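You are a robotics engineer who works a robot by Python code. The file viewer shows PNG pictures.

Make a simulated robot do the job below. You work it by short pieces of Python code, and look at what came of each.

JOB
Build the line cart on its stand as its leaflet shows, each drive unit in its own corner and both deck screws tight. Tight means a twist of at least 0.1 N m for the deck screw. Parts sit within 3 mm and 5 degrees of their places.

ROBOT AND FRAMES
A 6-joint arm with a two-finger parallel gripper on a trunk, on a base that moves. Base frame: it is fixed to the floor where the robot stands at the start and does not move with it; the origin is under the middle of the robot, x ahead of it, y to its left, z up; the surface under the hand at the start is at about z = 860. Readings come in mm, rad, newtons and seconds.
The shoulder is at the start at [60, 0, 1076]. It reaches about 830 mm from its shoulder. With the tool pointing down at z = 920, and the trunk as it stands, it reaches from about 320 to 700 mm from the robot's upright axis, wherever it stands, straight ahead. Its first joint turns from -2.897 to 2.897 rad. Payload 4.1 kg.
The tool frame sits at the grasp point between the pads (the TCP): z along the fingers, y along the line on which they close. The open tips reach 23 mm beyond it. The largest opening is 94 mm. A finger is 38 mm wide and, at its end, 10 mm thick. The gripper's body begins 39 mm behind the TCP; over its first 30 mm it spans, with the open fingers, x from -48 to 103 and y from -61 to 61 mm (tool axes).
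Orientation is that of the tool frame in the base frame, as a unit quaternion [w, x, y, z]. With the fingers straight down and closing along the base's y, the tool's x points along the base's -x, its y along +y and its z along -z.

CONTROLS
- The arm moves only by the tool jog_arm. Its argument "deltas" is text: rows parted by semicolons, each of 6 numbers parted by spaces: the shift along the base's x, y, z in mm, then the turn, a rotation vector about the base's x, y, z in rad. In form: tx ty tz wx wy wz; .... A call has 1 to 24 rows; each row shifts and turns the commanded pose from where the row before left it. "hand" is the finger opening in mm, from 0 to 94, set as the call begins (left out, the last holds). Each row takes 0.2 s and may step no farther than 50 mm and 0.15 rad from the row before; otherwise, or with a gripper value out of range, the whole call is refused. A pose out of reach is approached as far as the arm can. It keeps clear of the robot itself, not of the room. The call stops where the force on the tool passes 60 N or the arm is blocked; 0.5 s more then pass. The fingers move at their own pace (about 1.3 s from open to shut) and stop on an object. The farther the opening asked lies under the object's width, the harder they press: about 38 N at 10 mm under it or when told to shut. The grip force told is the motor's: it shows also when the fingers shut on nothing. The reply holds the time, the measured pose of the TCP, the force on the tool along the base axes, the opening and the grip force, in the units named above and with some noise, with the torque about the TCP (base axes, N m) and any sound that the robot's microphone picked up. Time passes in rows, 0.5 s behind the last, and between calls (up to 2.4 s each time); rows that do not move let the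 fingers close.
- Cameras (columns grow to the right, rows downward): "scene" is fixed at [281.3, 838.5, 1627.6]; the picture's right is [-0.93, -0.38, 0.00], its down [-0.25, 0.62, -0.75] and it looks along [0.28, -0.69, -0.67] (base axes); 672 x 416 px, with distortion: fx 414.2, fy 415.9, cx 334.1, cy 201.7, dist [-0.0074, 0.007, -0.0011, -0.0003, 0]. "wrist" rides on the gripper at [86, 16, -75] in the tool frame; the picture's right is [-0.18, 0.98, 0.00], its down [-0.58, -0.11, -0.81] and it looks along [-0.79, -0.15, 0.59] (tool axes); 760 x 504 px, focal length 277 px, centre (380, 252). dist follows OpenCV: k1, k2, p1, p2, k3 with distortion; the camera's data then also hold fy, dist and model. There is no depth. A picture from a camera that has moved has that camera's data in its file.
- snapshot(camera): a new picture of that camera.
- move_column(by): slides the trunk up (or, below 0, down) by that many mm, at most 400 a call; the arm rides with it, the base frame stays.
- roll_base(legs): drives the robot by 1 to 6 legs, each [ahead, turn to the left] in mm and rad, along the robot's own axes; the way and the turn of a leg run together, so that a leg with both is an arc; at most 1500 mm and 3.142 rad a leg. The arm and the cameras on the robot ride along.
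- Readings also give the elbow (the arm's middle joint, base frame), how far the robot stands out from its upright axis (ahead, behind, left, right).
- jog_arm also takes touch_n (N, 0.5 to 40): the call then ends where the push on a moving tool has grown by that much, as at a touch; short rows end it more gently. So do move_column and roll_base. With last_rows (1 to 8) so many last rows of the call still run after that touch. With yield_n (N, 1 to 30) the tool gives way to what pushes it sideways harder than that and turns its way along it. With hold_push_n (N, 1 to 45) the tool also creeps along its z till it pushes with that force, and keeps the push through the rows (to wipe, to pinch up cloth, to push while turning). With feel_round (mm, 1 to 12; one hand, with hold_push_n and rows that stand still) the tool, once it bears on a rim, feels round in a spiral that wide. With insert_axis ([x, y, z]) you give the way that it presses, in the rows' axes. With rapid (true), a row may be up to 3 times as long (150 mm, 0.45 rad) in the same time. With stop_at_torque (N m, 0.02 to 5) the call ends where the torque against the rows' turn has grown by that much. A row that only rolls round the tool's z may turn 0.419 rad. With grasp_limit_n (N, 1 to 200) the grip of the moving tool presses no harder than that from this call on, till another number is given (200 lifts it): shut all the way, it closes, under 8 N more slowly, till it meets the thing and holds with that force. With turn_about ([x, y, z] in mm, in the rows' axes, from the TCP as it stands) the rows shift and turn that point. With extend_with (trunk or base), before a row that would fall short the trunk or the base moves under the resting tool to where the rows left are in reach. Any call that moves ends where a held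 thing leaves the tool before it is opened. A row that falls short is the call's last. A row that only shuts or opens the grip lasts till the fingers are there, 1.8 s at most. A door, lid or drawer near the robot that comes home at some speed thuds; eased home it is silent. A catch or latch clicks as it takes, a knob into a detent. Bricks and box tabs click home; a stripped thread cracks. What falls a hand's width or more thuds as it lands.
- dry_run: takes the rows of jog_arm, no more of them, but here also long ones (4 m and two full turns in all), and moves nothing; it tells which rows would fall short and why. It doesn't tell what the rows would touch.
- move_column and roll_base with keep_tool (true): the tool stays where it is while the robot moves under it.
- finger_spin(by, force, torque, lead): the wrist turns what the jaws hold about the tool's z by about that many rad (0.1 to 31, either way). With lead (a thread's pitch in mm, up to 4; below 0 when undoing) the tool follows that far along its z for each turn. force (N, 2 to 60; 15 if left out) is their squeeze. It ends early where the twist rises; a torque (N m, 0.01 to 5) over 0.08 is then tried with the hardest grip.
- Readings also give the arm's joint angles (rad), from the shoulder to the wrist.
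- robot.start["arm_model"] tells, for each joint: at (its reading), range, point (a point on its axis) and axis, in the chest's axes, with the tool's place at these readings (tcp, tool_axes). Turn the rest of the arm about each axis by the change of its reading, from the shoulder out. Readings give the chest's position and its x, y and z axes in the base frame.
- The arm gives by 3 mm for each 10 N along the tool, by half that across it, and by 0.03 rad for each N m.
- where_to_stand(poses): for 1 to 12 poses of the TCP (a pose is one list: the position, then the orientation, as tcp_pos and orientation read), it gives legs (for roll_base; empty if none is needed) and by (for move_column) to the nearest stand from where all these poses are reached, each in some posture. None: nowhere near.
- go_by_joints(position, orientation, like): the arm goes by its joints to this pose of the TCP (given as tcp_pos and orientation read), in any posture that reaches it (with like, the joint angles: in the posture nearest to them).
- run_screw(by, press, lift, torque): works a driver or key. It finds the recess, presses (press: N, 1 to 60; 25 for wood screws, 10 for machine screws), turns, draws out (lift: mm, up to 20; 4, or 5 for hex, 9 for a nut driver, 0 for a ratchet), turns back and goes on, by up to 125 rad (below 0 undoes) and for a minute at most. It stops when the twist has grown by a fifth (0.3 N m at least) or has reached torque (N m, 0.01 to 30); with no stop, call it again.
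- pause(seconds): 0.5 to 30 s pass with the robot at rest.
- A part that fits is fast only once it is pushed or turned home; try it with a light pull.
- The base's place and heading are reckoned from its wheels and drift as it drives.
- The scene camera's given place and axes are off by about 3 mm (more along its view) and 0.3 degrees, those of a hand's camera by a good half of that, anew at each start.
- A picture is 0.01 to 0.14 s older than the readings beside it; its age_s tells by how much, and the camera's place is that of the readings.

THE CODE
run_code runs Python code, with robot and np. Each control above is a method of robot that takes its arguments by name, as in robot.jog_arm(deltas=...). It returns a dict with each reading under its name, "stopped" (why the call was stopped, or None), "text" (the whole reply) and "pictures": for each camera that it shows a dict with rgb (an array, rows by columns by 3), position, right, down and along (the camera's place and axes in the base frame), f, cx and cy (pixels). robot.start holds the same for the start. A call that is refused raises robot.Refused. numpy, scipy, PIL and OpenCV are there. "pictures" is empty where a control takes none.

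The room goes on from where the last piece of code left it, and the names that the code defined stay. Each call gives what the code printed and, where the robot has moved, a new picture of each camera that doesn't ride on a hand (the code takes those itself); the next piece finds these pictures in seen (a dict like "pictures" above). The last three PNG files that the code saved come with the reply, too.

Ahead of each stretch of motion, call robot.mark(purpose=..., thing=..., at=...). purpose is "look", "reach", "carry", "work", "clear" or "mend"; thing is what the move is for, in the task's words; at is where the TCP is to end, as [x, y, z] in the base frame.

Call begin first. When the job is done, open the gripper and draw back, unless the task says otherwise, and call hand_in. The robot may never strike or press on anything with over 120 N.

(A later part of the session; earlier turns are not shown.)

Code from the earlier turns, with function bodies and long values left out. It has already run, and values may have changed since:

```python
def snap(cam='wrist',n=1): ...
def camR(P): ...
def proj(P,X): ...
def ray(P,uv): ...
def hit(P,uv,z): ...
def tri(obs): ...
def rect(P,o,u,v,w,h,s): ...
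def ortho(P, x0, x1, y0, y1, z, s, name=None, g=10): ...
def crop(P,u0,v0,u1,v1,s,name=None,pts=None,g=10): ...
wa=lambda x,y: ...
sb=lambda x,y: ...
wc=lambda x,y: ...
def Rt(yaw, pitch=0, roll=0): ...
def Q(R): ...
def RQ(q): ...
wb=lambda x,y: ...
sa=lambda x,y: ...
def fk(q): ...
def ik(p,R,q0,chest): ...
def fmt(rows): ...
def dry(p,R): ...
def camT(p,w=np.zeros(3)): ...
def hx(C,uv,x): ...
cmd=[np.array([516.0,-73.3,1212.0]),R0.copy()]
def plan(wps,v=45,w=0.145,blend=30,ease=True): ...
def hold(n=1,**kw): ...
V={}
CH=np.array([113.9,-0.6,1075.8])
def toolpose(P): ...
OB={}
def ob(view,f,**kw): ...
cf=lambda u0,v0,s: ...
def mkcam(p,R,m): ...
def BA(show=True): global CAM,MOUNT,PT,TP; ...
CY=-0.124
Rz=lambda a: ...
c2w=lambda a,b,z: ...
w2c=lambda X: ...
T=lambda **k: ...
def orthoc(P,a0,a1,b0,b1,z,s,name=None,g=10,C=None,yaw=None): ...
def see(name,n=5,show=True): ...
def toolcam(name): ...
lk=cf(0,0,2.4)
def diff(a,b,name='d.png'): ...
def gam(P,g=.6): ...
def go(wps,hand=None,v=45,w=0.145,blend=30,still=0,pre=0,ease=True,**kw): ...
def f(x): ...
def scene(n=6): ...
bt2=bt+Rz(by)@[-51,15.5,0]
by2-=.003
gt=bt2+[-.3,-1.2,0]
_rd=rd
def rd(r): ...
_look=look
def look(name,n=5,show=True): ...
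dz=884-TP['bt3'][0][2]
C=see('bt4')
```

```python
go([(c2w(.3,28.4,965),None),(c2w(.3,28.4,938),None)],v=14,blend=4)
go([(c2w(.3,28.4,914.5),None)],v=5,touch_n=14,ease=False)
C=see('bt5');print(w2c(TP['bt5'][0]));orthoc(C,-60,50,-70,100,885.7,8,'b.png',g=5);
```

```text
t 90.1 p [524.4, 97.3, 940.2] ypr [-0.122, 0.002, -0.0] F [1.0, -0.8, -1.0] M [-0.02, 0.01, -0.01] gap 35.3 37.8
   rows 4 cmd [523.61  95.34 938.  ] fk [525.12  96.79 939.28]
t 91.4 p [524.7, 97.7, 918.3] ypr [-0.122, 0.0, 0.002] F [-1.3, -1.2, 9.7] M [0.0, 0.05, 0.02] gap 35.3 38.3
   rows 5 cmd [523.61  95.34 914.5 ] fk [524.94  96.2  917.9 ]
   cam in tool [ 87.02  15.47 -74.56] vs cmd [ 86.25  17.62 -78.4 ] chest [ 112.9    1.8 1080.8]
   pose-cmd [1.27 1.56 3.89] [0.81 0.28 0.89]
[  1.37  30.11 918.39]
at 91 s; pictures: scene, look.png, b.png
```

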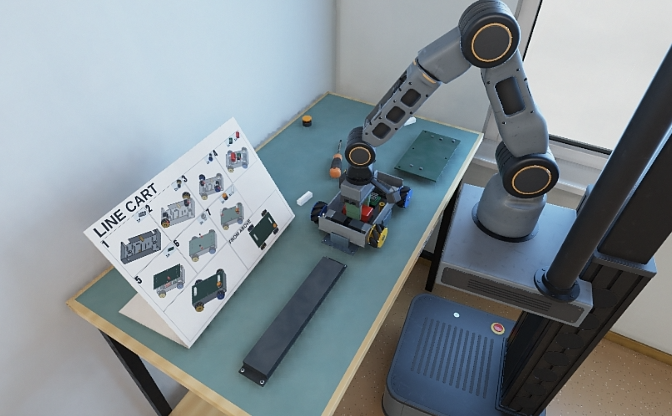

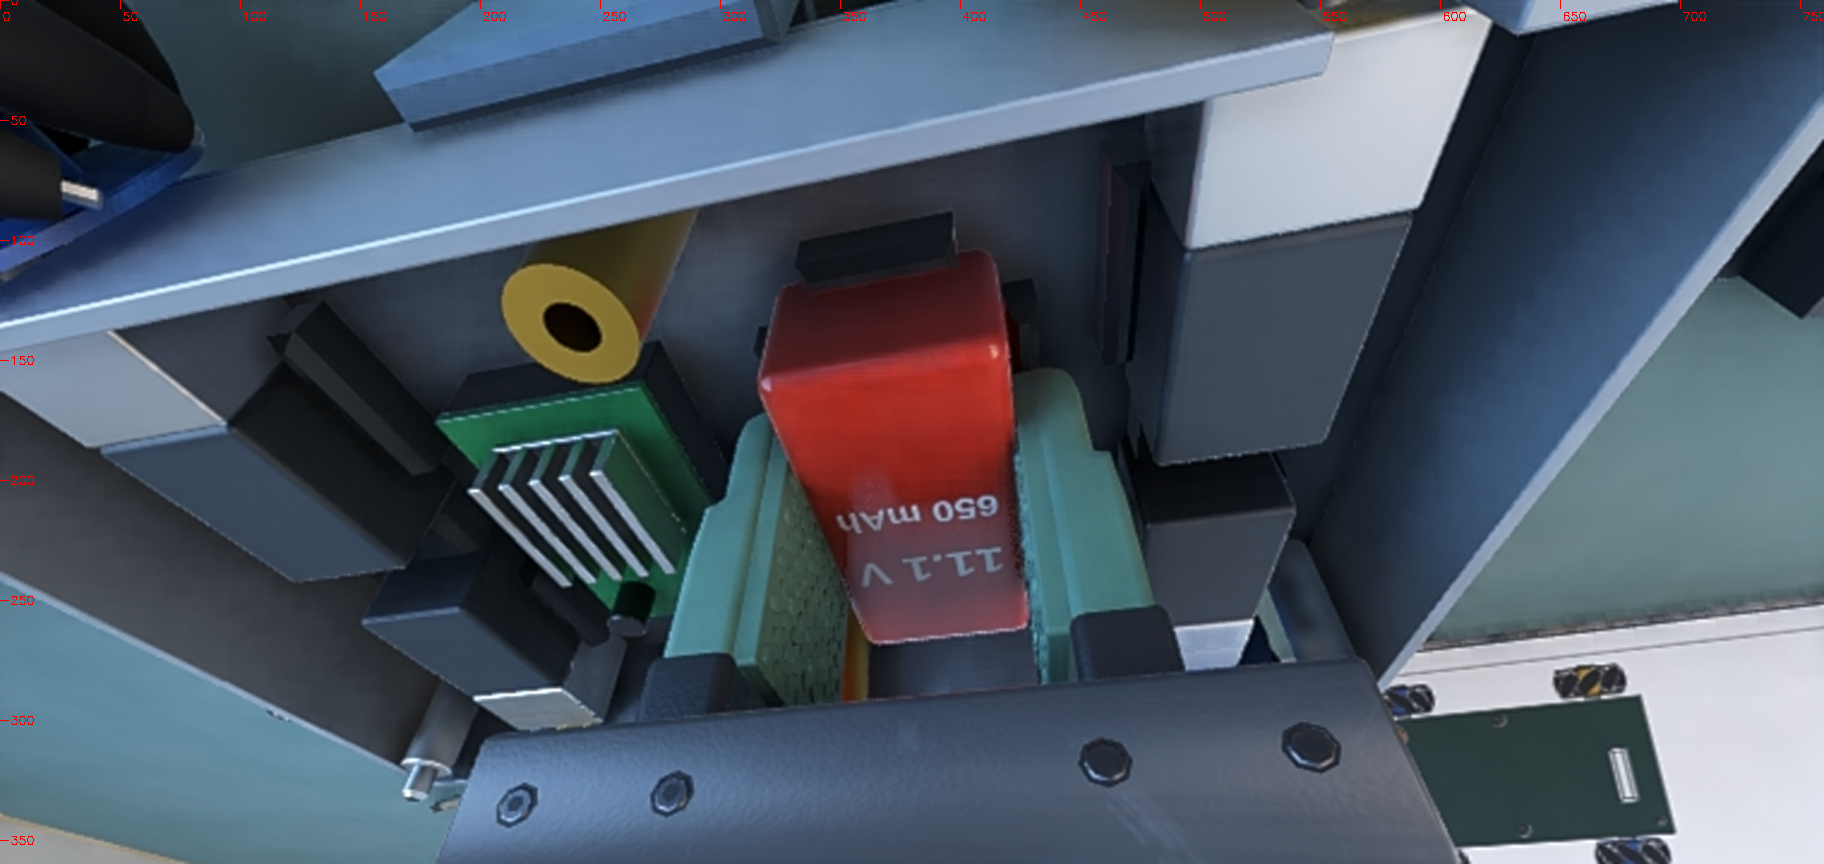

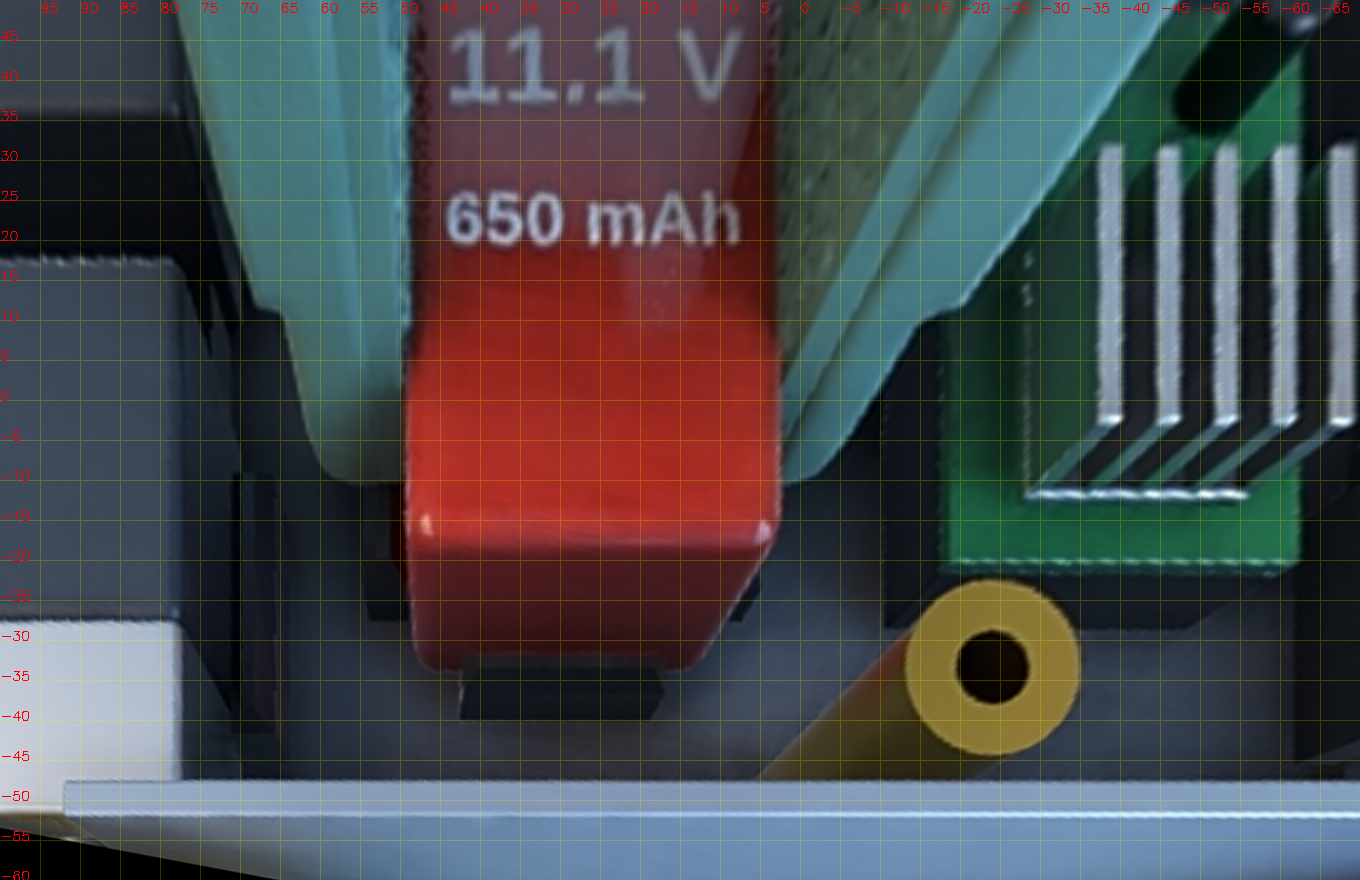

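```python
robot.mark(purpose='work',thing='battery',at=c2w(.3,30,918.5).tolist())
go([(np.r_[cmd[0][:2],909],None)],v=3,still=1)
robot.mark(purpose='clear',thing='battery',at=c2w(.3,30,945).tolist())
go([(np.r_[cmd[0][:2],917.5],None)],hand=43,v=9,still=1)
robot.mark(purpose='mend',thing='circuit board',at=c2w(.3,-30.3,911).tolist())
go([(np.r_[cmd[0][:2],948],None),(c2w(0,-31.4,948),Rt(CY-.002)),(c2w(0,-31.4,930),None)],v=22,blend=10)
C=see('bd6');print(w2c(TP['bd6'][0]));orthoc(C,-60,50,-70,60,899.2,9,'b.png',g=5);
```

```text
t 92.1 p [524.7, 97.8, 918.2] ypr [-0.122, 0.0, 0.002] F [-1.2, -4.2, 21.6] M [-0.06, 0.16, 0.01] gap 35.3 37.9
   rows 3 cmd [523.61  95.34 909.  ] fk [526.18  97.1  918.03]
t 92.9 p [524.1, 97.3, 918.6] ypr [-0.122, 0.002, -0.0] F [-0.5, 0.3, 0.4] M [0.02, -0.01, 0.06] gap 43.1 0.0
   rows 2 cmd [523.61  95.34 917.5 ] fk [524.72  96.69 917.69]
t 94.5 p [514.8, 39.7, 929.5] ypr [-0.122, 0.0, 0.002] F [-0.4, 0.1, 0.0] M [0.01, 0.02, -0.01] gap 43.1 0.1
   rows 6 cmd [515.92  36.04 930.  ] fk [516.52  38.02 929.96]
   cam in tool [ 86.86  14.18 -75.16] vs cmd [ 88.48  17.18 -74.7 ] chest [ 113.9    0.2 1080.3]
   pose-cmd [-0.43  2.34  0.09] [ 0.52 -0.17  2.23]
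[ -0.72 -29.13 930.09]
at 95 s; pictures: scene, look.png, b.png
```

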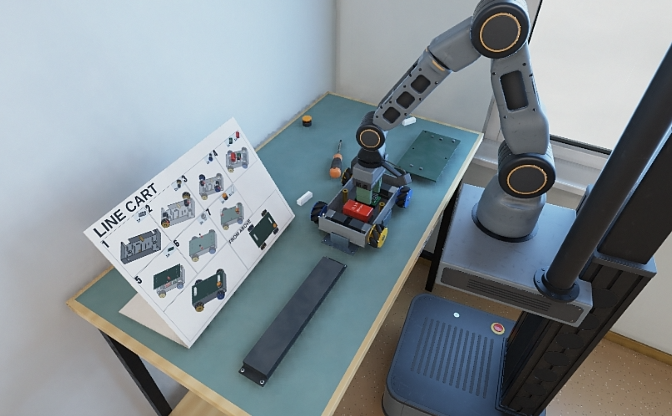

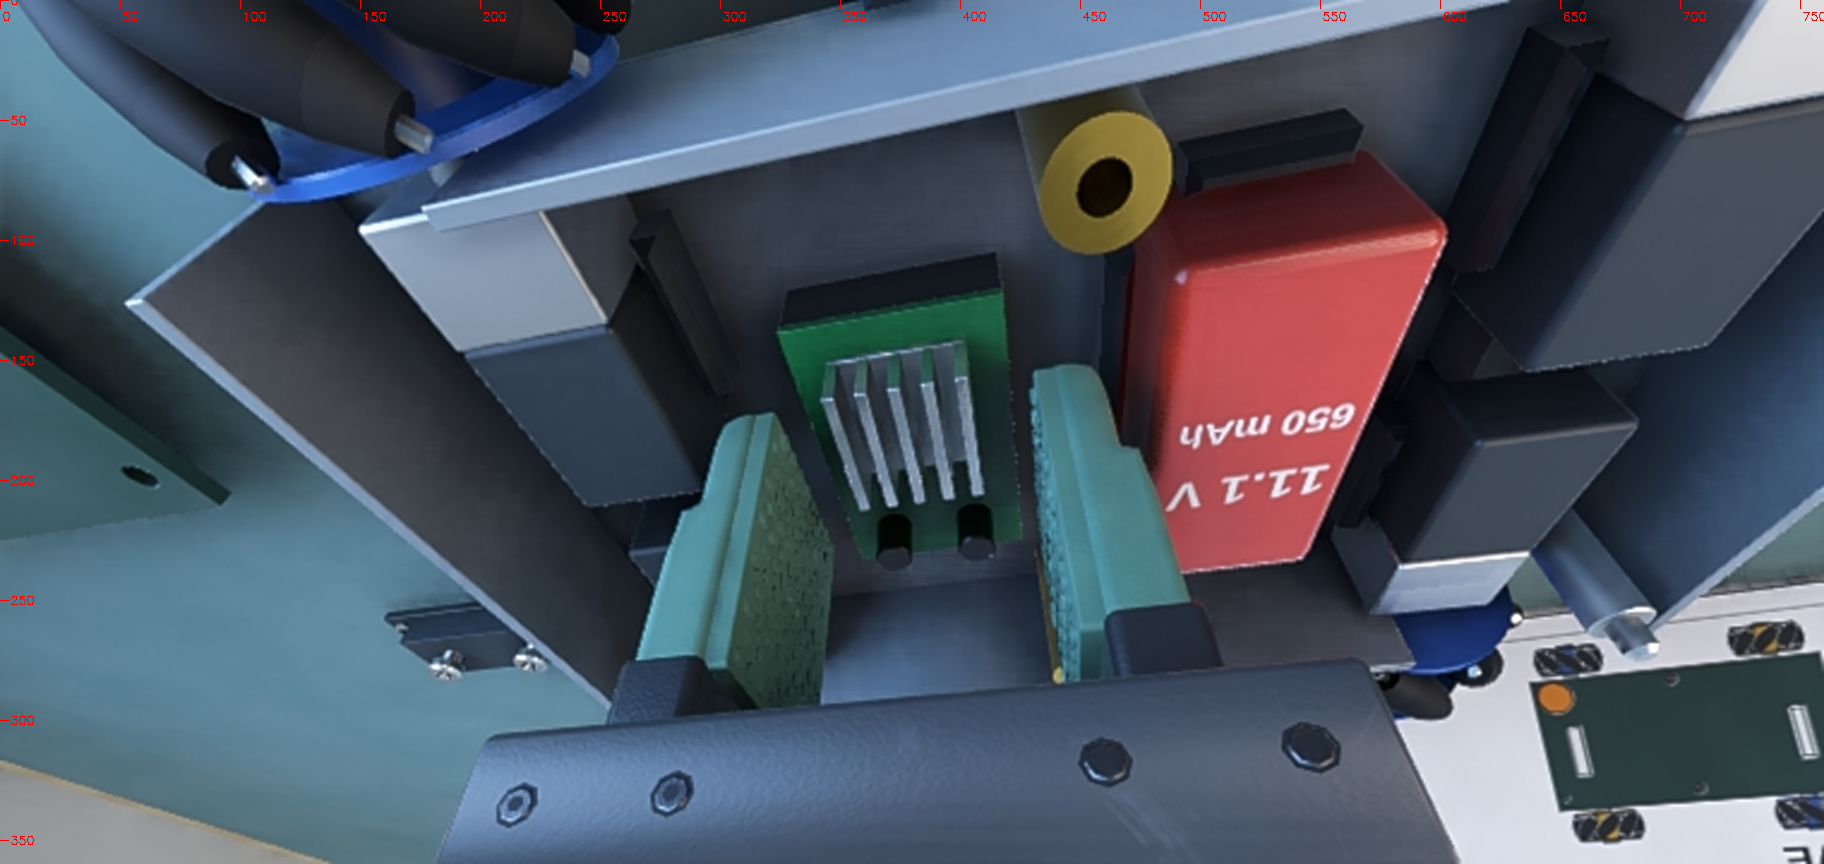

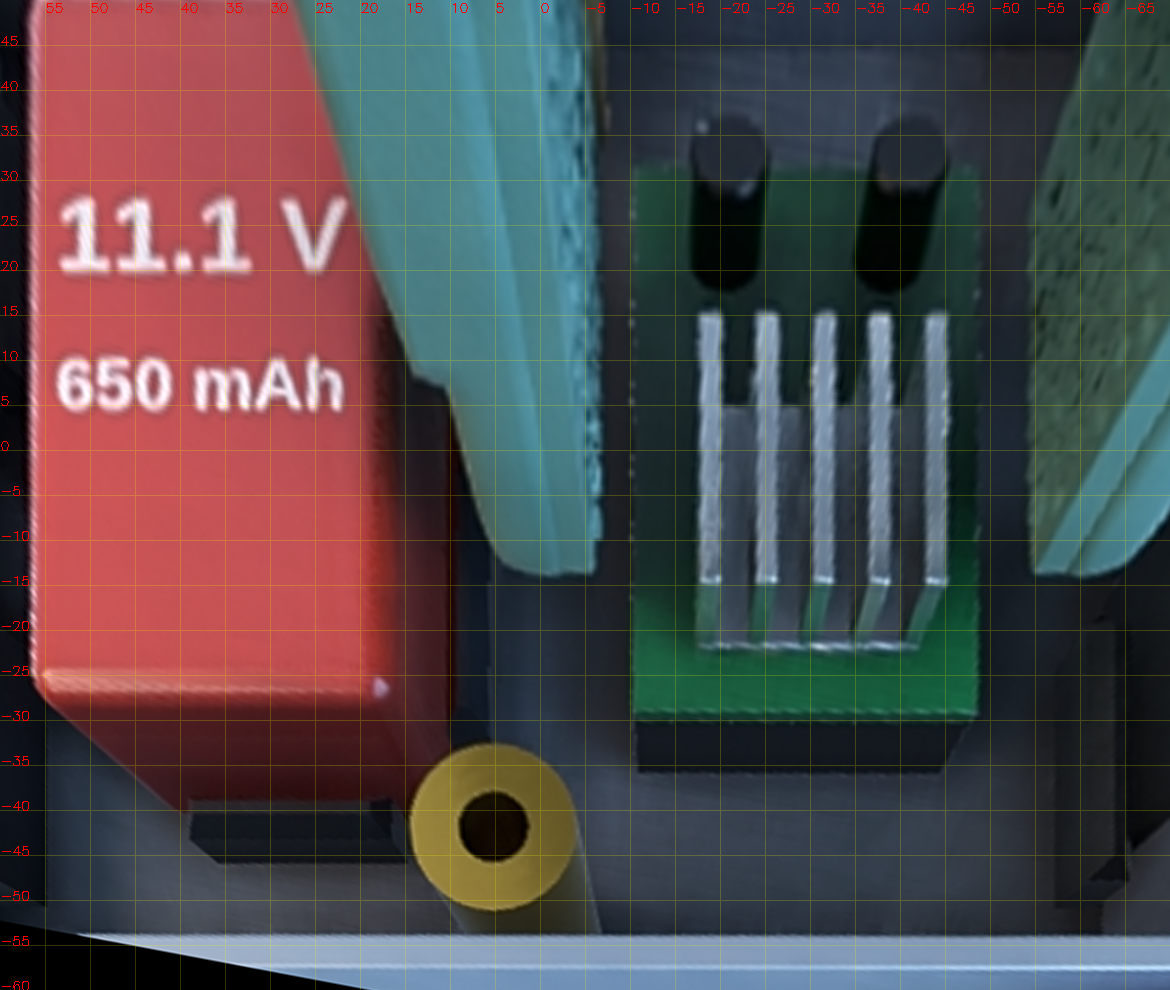

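```python
go([(c2w(0.8,-31.7,910.5),None)],v=12)
hold(1,hand=0)
C=see('bd7',show=False);print(w2c(TP['bd7'][0]))
go([(c2w(0.5,-31.9,921),None)],v=6)
C=see('bd8',show=False);print(w2c(TP['bd8'][0]))
go([(c2w(0.3,-31.9,906),None)],v=3,ease=False,still=1)
C=see('bd9',show=False);print(w2c(TP['bd9'][0]));orthoc(C,-60,50,-100,60,885.7,9,'b.png',g=5);diff('bd4','bd9')
```

```text
t 95.4 p [515.9, 37.6, 910.4] ypr [-0.122, 0.0, 0.002] F [0.2, 0.1, -0.1] M [-0.01, -0.04, -0.02] gap 43.1 0.1
   rows 2 cmd [516.67  35.64 910.5 ] fk [516.83  37.18 910.23]
t 96.1 p [515.9, 37.4, 910.3] ypr [-0.122, 0.002, -0.0] F [0.1, -0.9, 0.2] M [0.01, 0.01, 0.04] gap 37.2 37.6
   >> mean force: [0.12, -0.02, -0.08]
   cam in tool [ 87.83  16.64 -74.53] vs cmd [ 88.73  17.95 -74.5 ] chest [ 113.9    0.2 1080.2]
   pose-cmd [-0.54  1.81  0.03] [-0.8   0.83  2.79]
[  0.04 -29.97 910.53]
t 97.0 p [515.4, 38.6, 921.7] ypr [-0.122, 0.0, 0.002] F [0.0, -0.3, 0.0] M [-0.02, -0.03, 0.01] gap 37.2 37.8
   rows 2 cmd [516.35  35.48 921.  ] fk [517.5   37.24 921.69]
   cam in tool [ 87.65  15.69 -74.16] vs cmd [ 89.04  18.17 -74.9 ] chest [ 114.1    0.3 1080.2]
   pose-cmd [-0.3   2.45  0.84] [ 0.27 -1.53  2.76]
[ -0.1  -29.5  921.84]
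t 98.4 p [516.2, 38.5, 909.6] ypr [-0.122, 0.002, -0.0] F [-2.4, 0.1, 9.0] M [0.01, 0.05, -0.01] gap 37.2 38.2
   >> heard: snap
   rows 7 cmd [516.15  35.51 906.  ] fk [517.58  37.26 910.81]
   cam in tool [ 87.93  14.21 -74.33] vs cmd [ 88.17  16.85 -78.1 ] chest [ 111.5    0.  1082.3]
   pose-cmd [0.31 1.9  4.2 ] [-0.84  0.33  2.7 ]
[  0.37 -29.97 910.2 ]
at 98 s; pictures: scene, b.png, d.png
```

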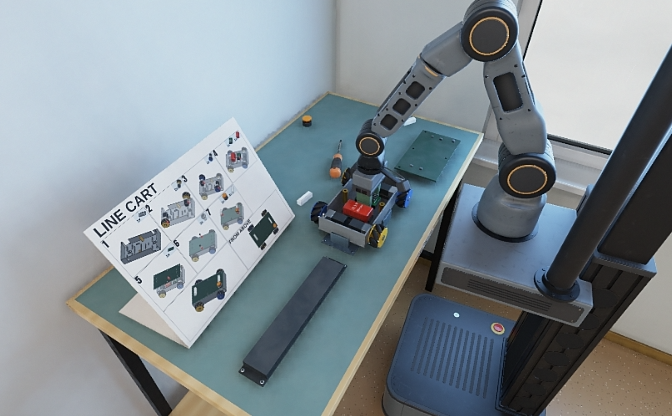

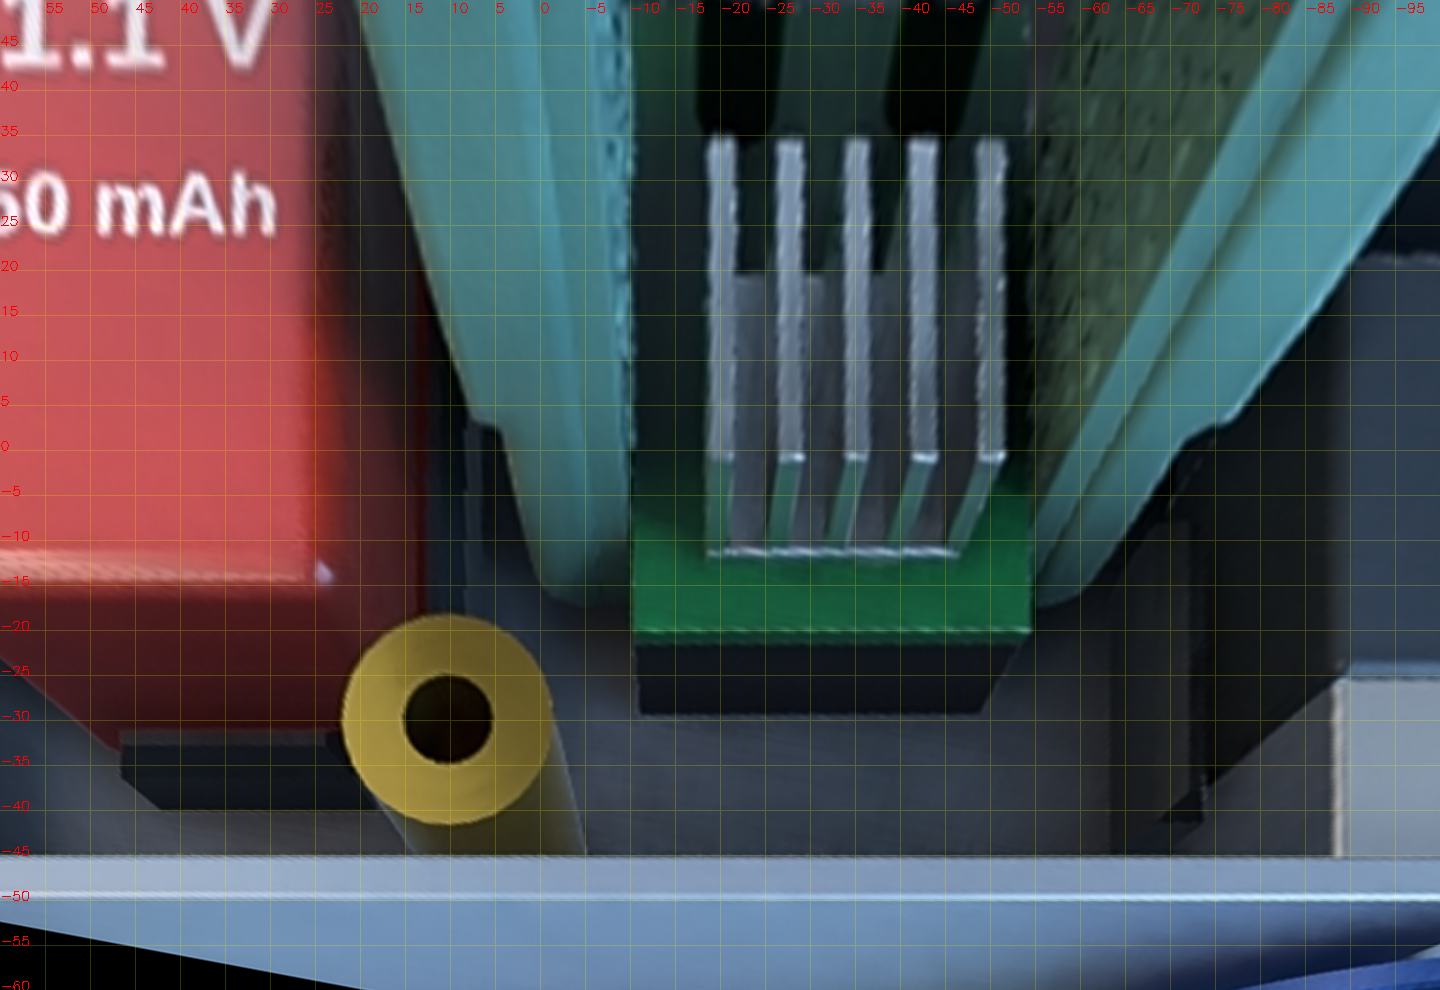

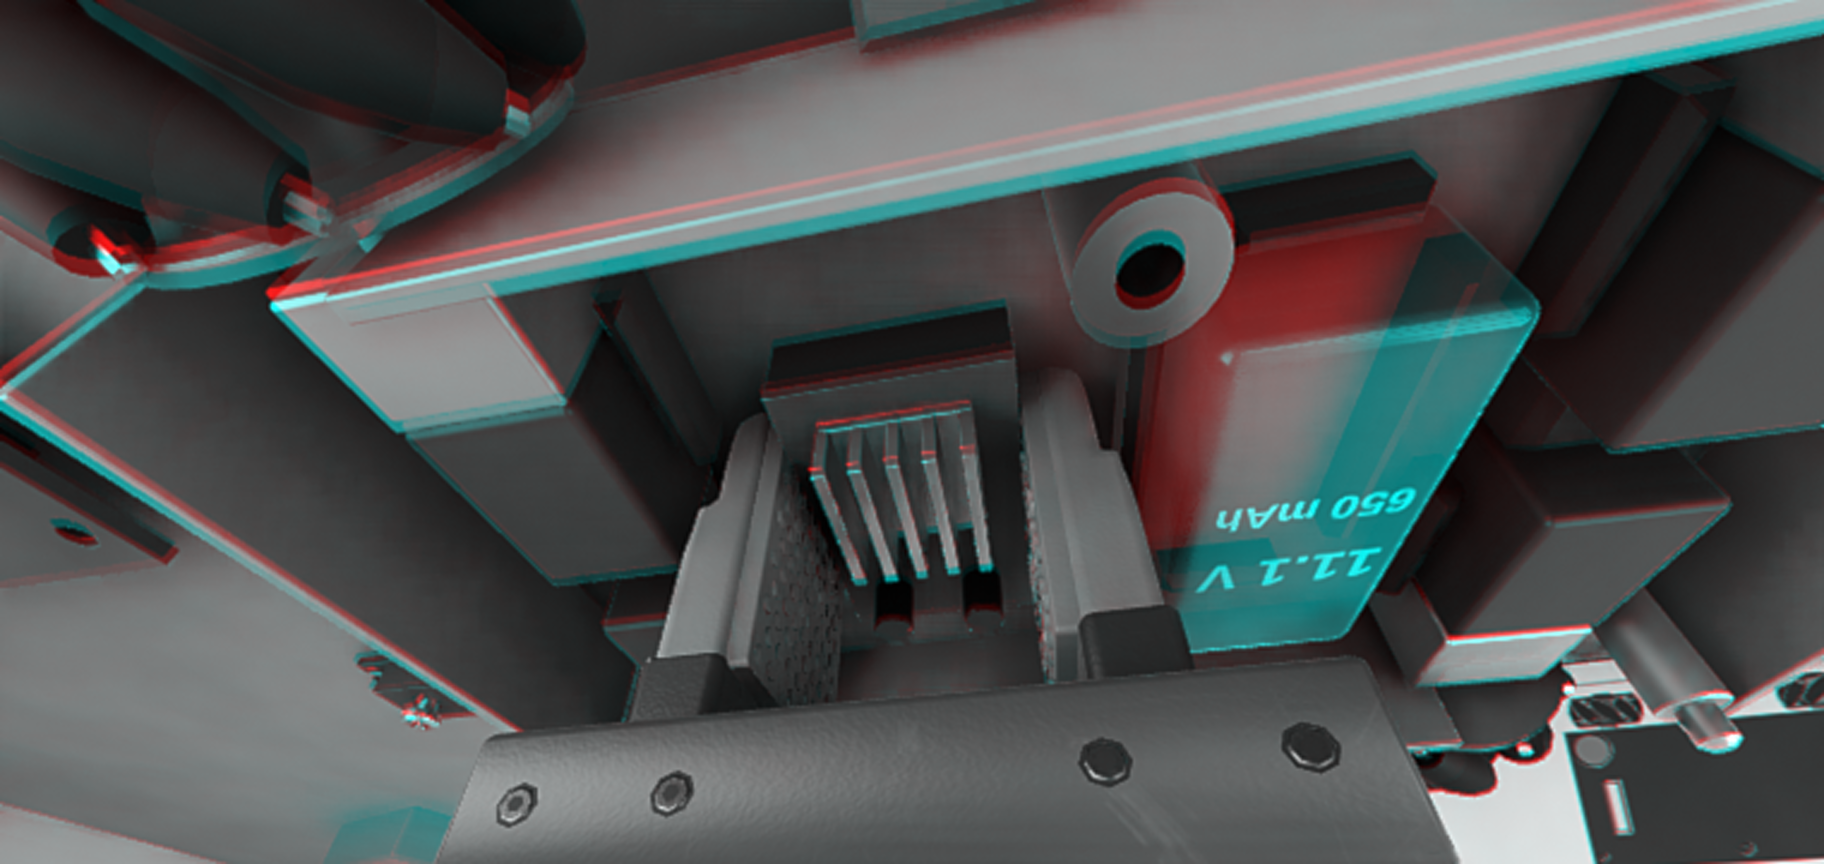

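```python
CH[2]=1080.3
def rd(r):
    if abs(r['chest position'][2]-CH[2])>2.6: CH[2]=r['chest position'][2]
    return _rd(r)
robot.mark(purpose='clear',thing='circuit board',at=c2w(.3,-31,975).tolist())
go([(np.r_[cmd[0][:2],908.5],None)],hand=43,still=1)
crop(gam(V['r2'],.8),0,130,220,280,8,'a.png');crop(gam(V['f1'],.8),0,10,200,150,8,'b.png');crop(gam(V['r1'],.8),60,80,240,220,9,'c.png');
```

```text
t 99.4 p [516.2, 37.4, 910.0] ypr [-0.122, 0.0, 0.0] F [0.6, -1.4, -0.4] M [0.01, 0.02, 0.0] gap 43.0 0.0
   rows 2 cmd [516.15  35.51 908.5 ] fk [516.86  37.18 908.41]
at 99 s; pictures: scene, a.png, b.png, c.png
```

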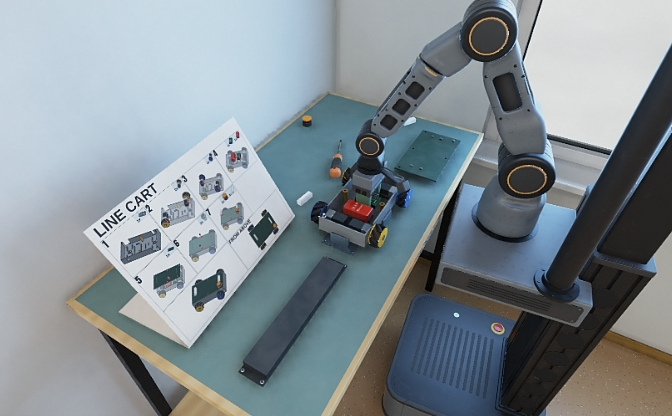

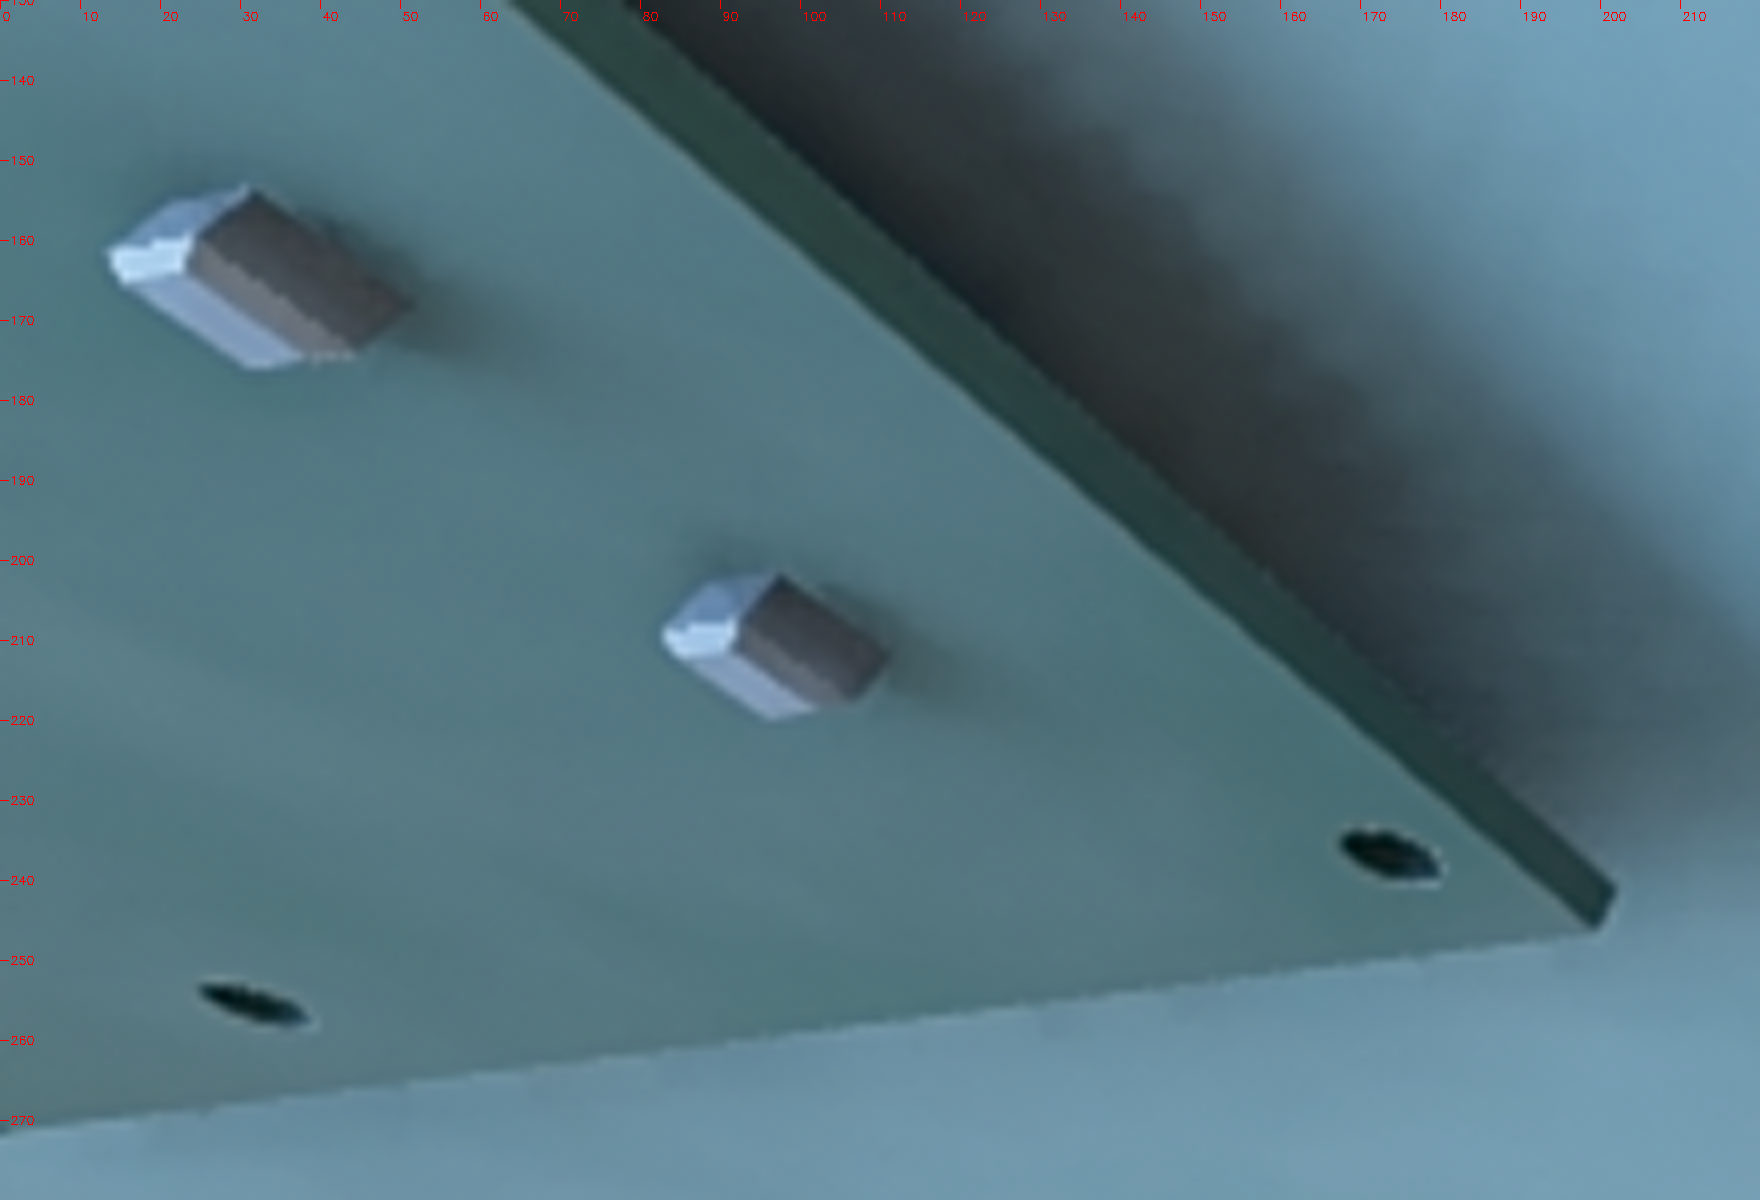

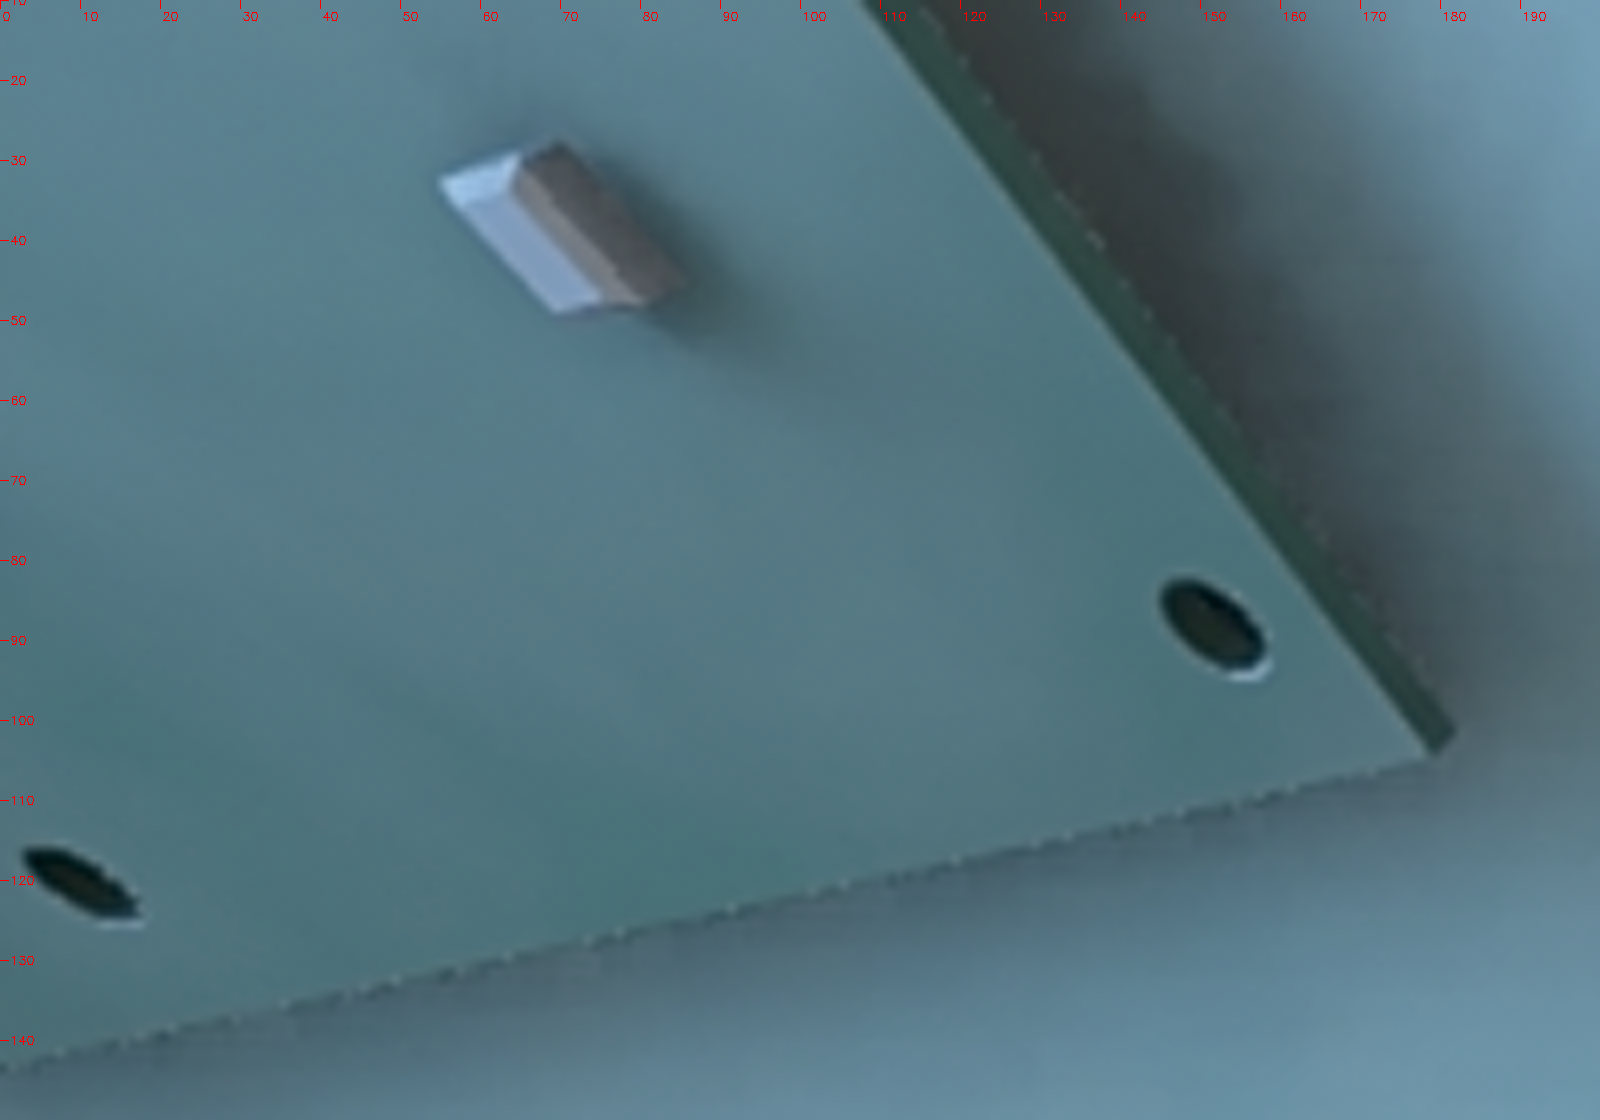

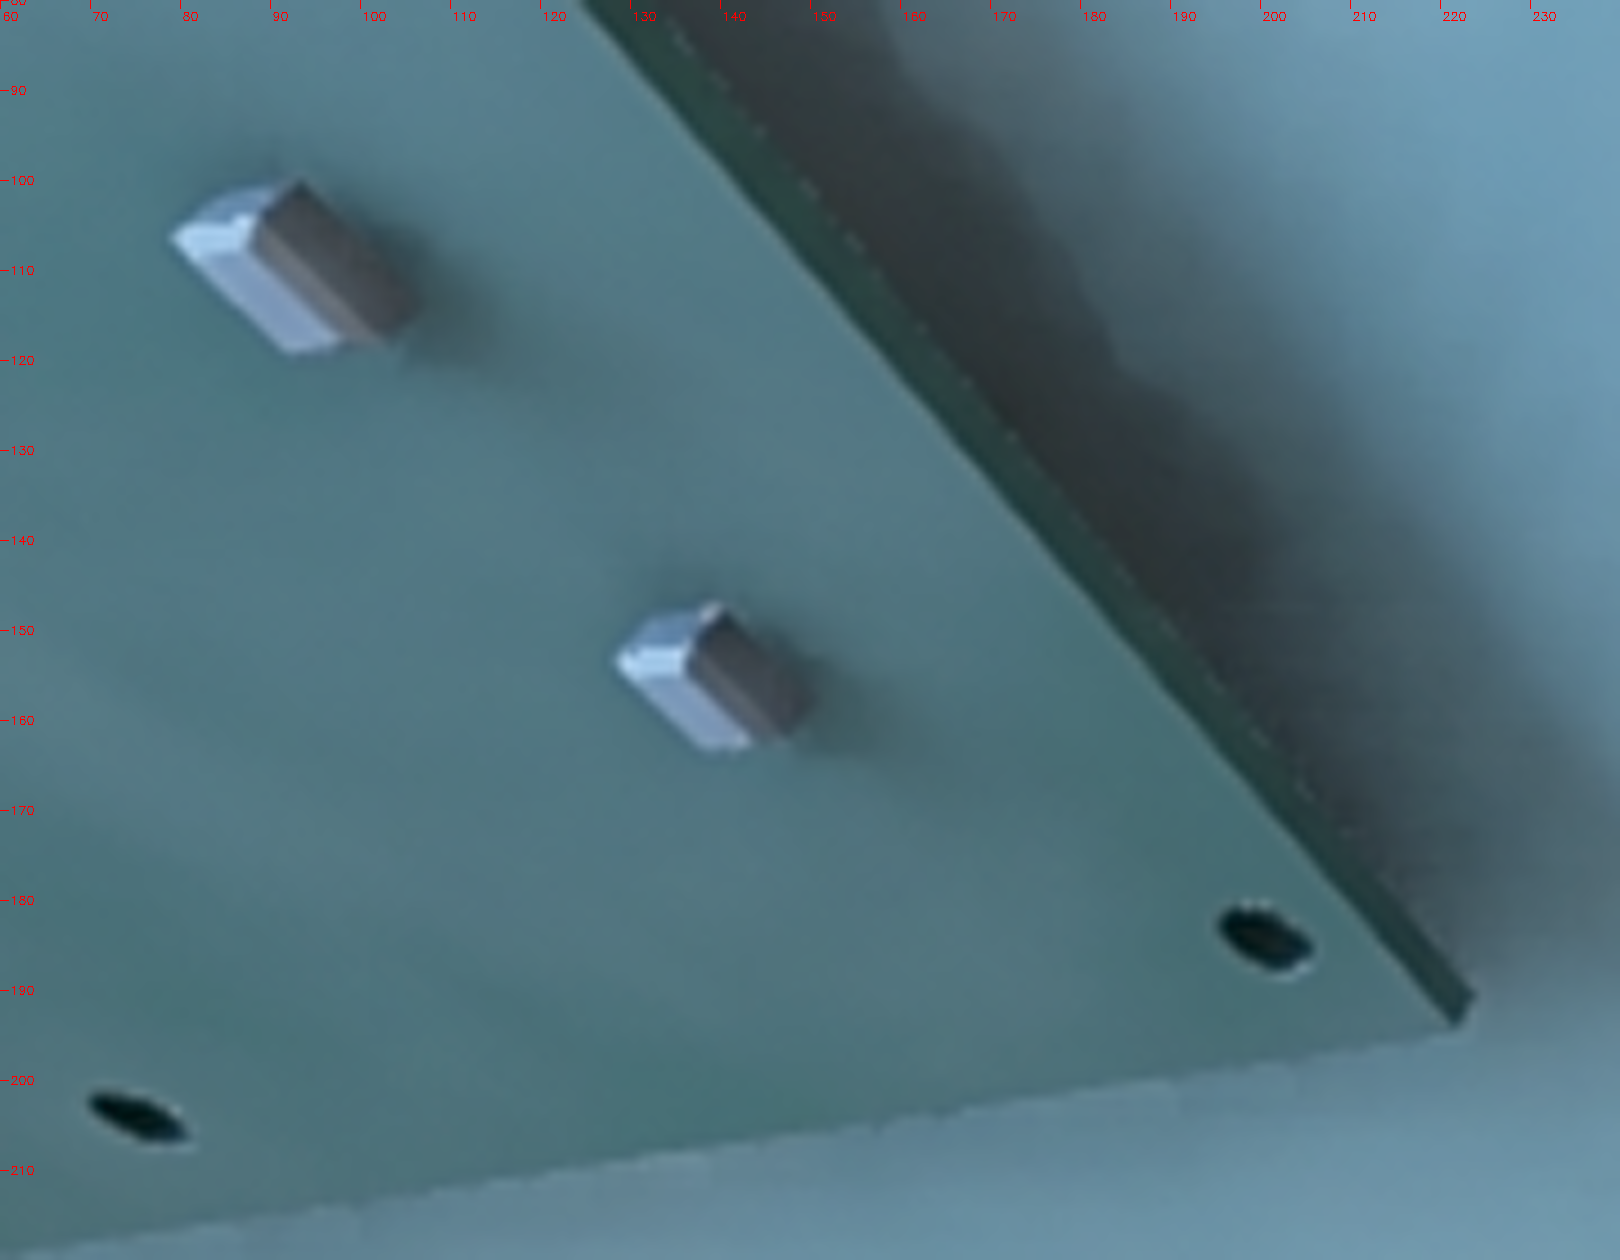

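```python
ob('r2',cf(0,130,8),dFLt=(1596,932),dFLb=(1618,888),s1b0=(252,186),s1b1=(415,305),s1sh=(194,236),s1sh2=(106,251),s1t=(250,372),s2b0=(780,572),s2b1=(892,655),s2sh=(740,620),s2sh2=(661,633),s2t=(771,721))
ob('r1',cf(60,80,9),dFLt=(1457,1028),dFLb=(1476,994),s1b0=(297,178),s1b1=(422,312),s1sh=(254,215),s1sh2=(170,235),s1t=(286,355),s2b0=(718,602),s2b1=(818,700),s2sh=(686,644),s2sh2=(613,657),s2t=(703,752))
ob('f1',cf(0,10,8),dFLt=(1434,757),dFLb=(1458,733),s2b0=(560,140),s2b1=(686,283),s2sh=(522,150),s2sh2=(437,180),s2t=(555,317))
ob('f2',lk,dFLt=(274,417),dFLb=(285,403));ob('c1',lk,deckholeR=(54,398),dFR=(69,419));ob('W0',wc,dFLt=(1176,507),dFR=(358,558),deckholeR=(361,514));ob('W1',lk,dFR=(254,31))
sc=cf(295,108,9);ob('S',sc,dFR=(1152,199),deckholeR=(1175,213),dNL=(1268,658));ob('bt1',cf(560,160,8),dNL=(1156,1199),dFLt=(259,1155),deckholeL=(398,1130),deckholeM=(1366,568));ob('bt1',lk,beacon=(366,503));ob('W1',lk,beacon=(745,547));ob('bt3',lk,beacon=(374,735),deckholeM=(1611,781))
BA(False)
DY=np.arctan2(*(PT['deckholeL']-PT['deckholeR'])[[0,1]])*-1;DC=PT['deckholeM']-Rz(DY)@[53,0,0];DC[2]=0;print(DY,DC)
for k in 'deckholeL deckholeM deckholeR dFLt dFLb dFR dNL s1b0 s1b1 s1sh s1sh2 s1t s2b0 s2b1 s2sh s2sh2 s2t'.split(): print(k,(PT[k]-DC)@Rz(DY),'%.1f'%max(np.abs(proj(CAM[v],PT[k][None])[0]-uv).max() for v,uv in OB[k].items()))
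print('beacon',PT['beacon'])
for uv in [(1447/3,402/3),(985/3,1245/3)]: print('edge',(hit(CAM['S'],uv,860)-DC)@Rz(DY))
orthoc(CAM['W0'],-70,70,-130,130,883,6,'a.png',C=DC,yaw=DY);orthoc(CAM['S'],-140,70,-130,130,883,5,'b.png',C=DC,yaw=DY);
```

```text
mount [ 87.12  14.77 -73.15] [ 0.72  1.36 -1.68] [ 18.54  22.88 -28.78   0.83] S [ 0.46  2.5  -0.83] [ 1.35  0.16 -4.45] cost 112.82896605551878 416
  W0 [ 0.98 -0.12 -0.05] [-0.11 -0.08  0.02]
  W1 [ 0.03 -0.21  0.15] [-1.17 -0.79  0.25]
  bd1 [-0.44  0.03 -0.12] [-0.11  0.03  0.17]
  bt1 [-0.18  0.67 -0.58] [-0.29 -0.84  0.22]
  bt3 [ 0.03 -0.59  0.12] [ 0.11  0.79 -0.07]
  c1 [-0.03  0.04 -0.14] [-0.92 -0.07 -0.31]
  f1 [-0.4   0.54 -0.4 ] [-0.64  0.13  0.95]
  f2 [0.15 0.12 0.61] [-0.32 -0.29 -0.92]
  l1 [ 0.19 -0.01  0.42] [ 1.12  0.48 -0.48]
  n1 [ 0.21 -0.15  0.27] [1.24 0.48 0.58]
  n2 [ 0.17 -0.01 -0.01] [ 0.76  0.41 -0.55]
  r1 [ 0.49 -0.25  0.42] [-0.01 -0.57  0.29]
  r2 [-0.14 -0.46 -0.12] [ 0.33 -0.31  0.31]
  y1a [ 0.19  0.58 -0.47] [ 0.4  -0.19 -0.16]
  y2a [-0.42 -0.2  -0.08] [-0.29  0.19 -0.04]
-0.12454360113618161 [ 414.12 -252.18    0.  ]
deckholeL [ 53.26 110.88 883.12] 0.4
deckholeM [ 53.    -0.   882.84] 0.5
deckholeR [  53.26 -111.64  882.3 ] 0.2
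dFLt [ 65.28 119.67 882.79] 0.4
dFLb [ 65.25 119.68 878.38] 0.3
dFR [  65.26 -121.18  881.23] 0.3
dNL [-65.12 119.9  883.56] 0.6
s1b0 [-10.51  93.7  882.92] 0.0
s1b1 [ -1.78  92.07 881.86] 0.0
s1sh [-10.46  93.84 887.5 ] 0.0
s1sh2 [-10.33  87.04 887.01] 0.1
s1t [ -3.49  89.17 889.43] 0.1
s2b0 [ 19.41  93.72 882.99] 0.3
s2b1 [ 27.44  93.93 883.15] 0.3
s2sh [ 18.93  95.23 888.39] 0.7
s2sh2 [ 19.19  88.28 888.06] 0.2
s2t [ 26.59  88.89 889.22] 0.3
beacon [ 853.31 -293.26  886.18]
edge [-110.48 -230.22  860.  ]
edge [-112.47  816.2   860.  ]
at 99 s; pictures: a.png, b.png
```

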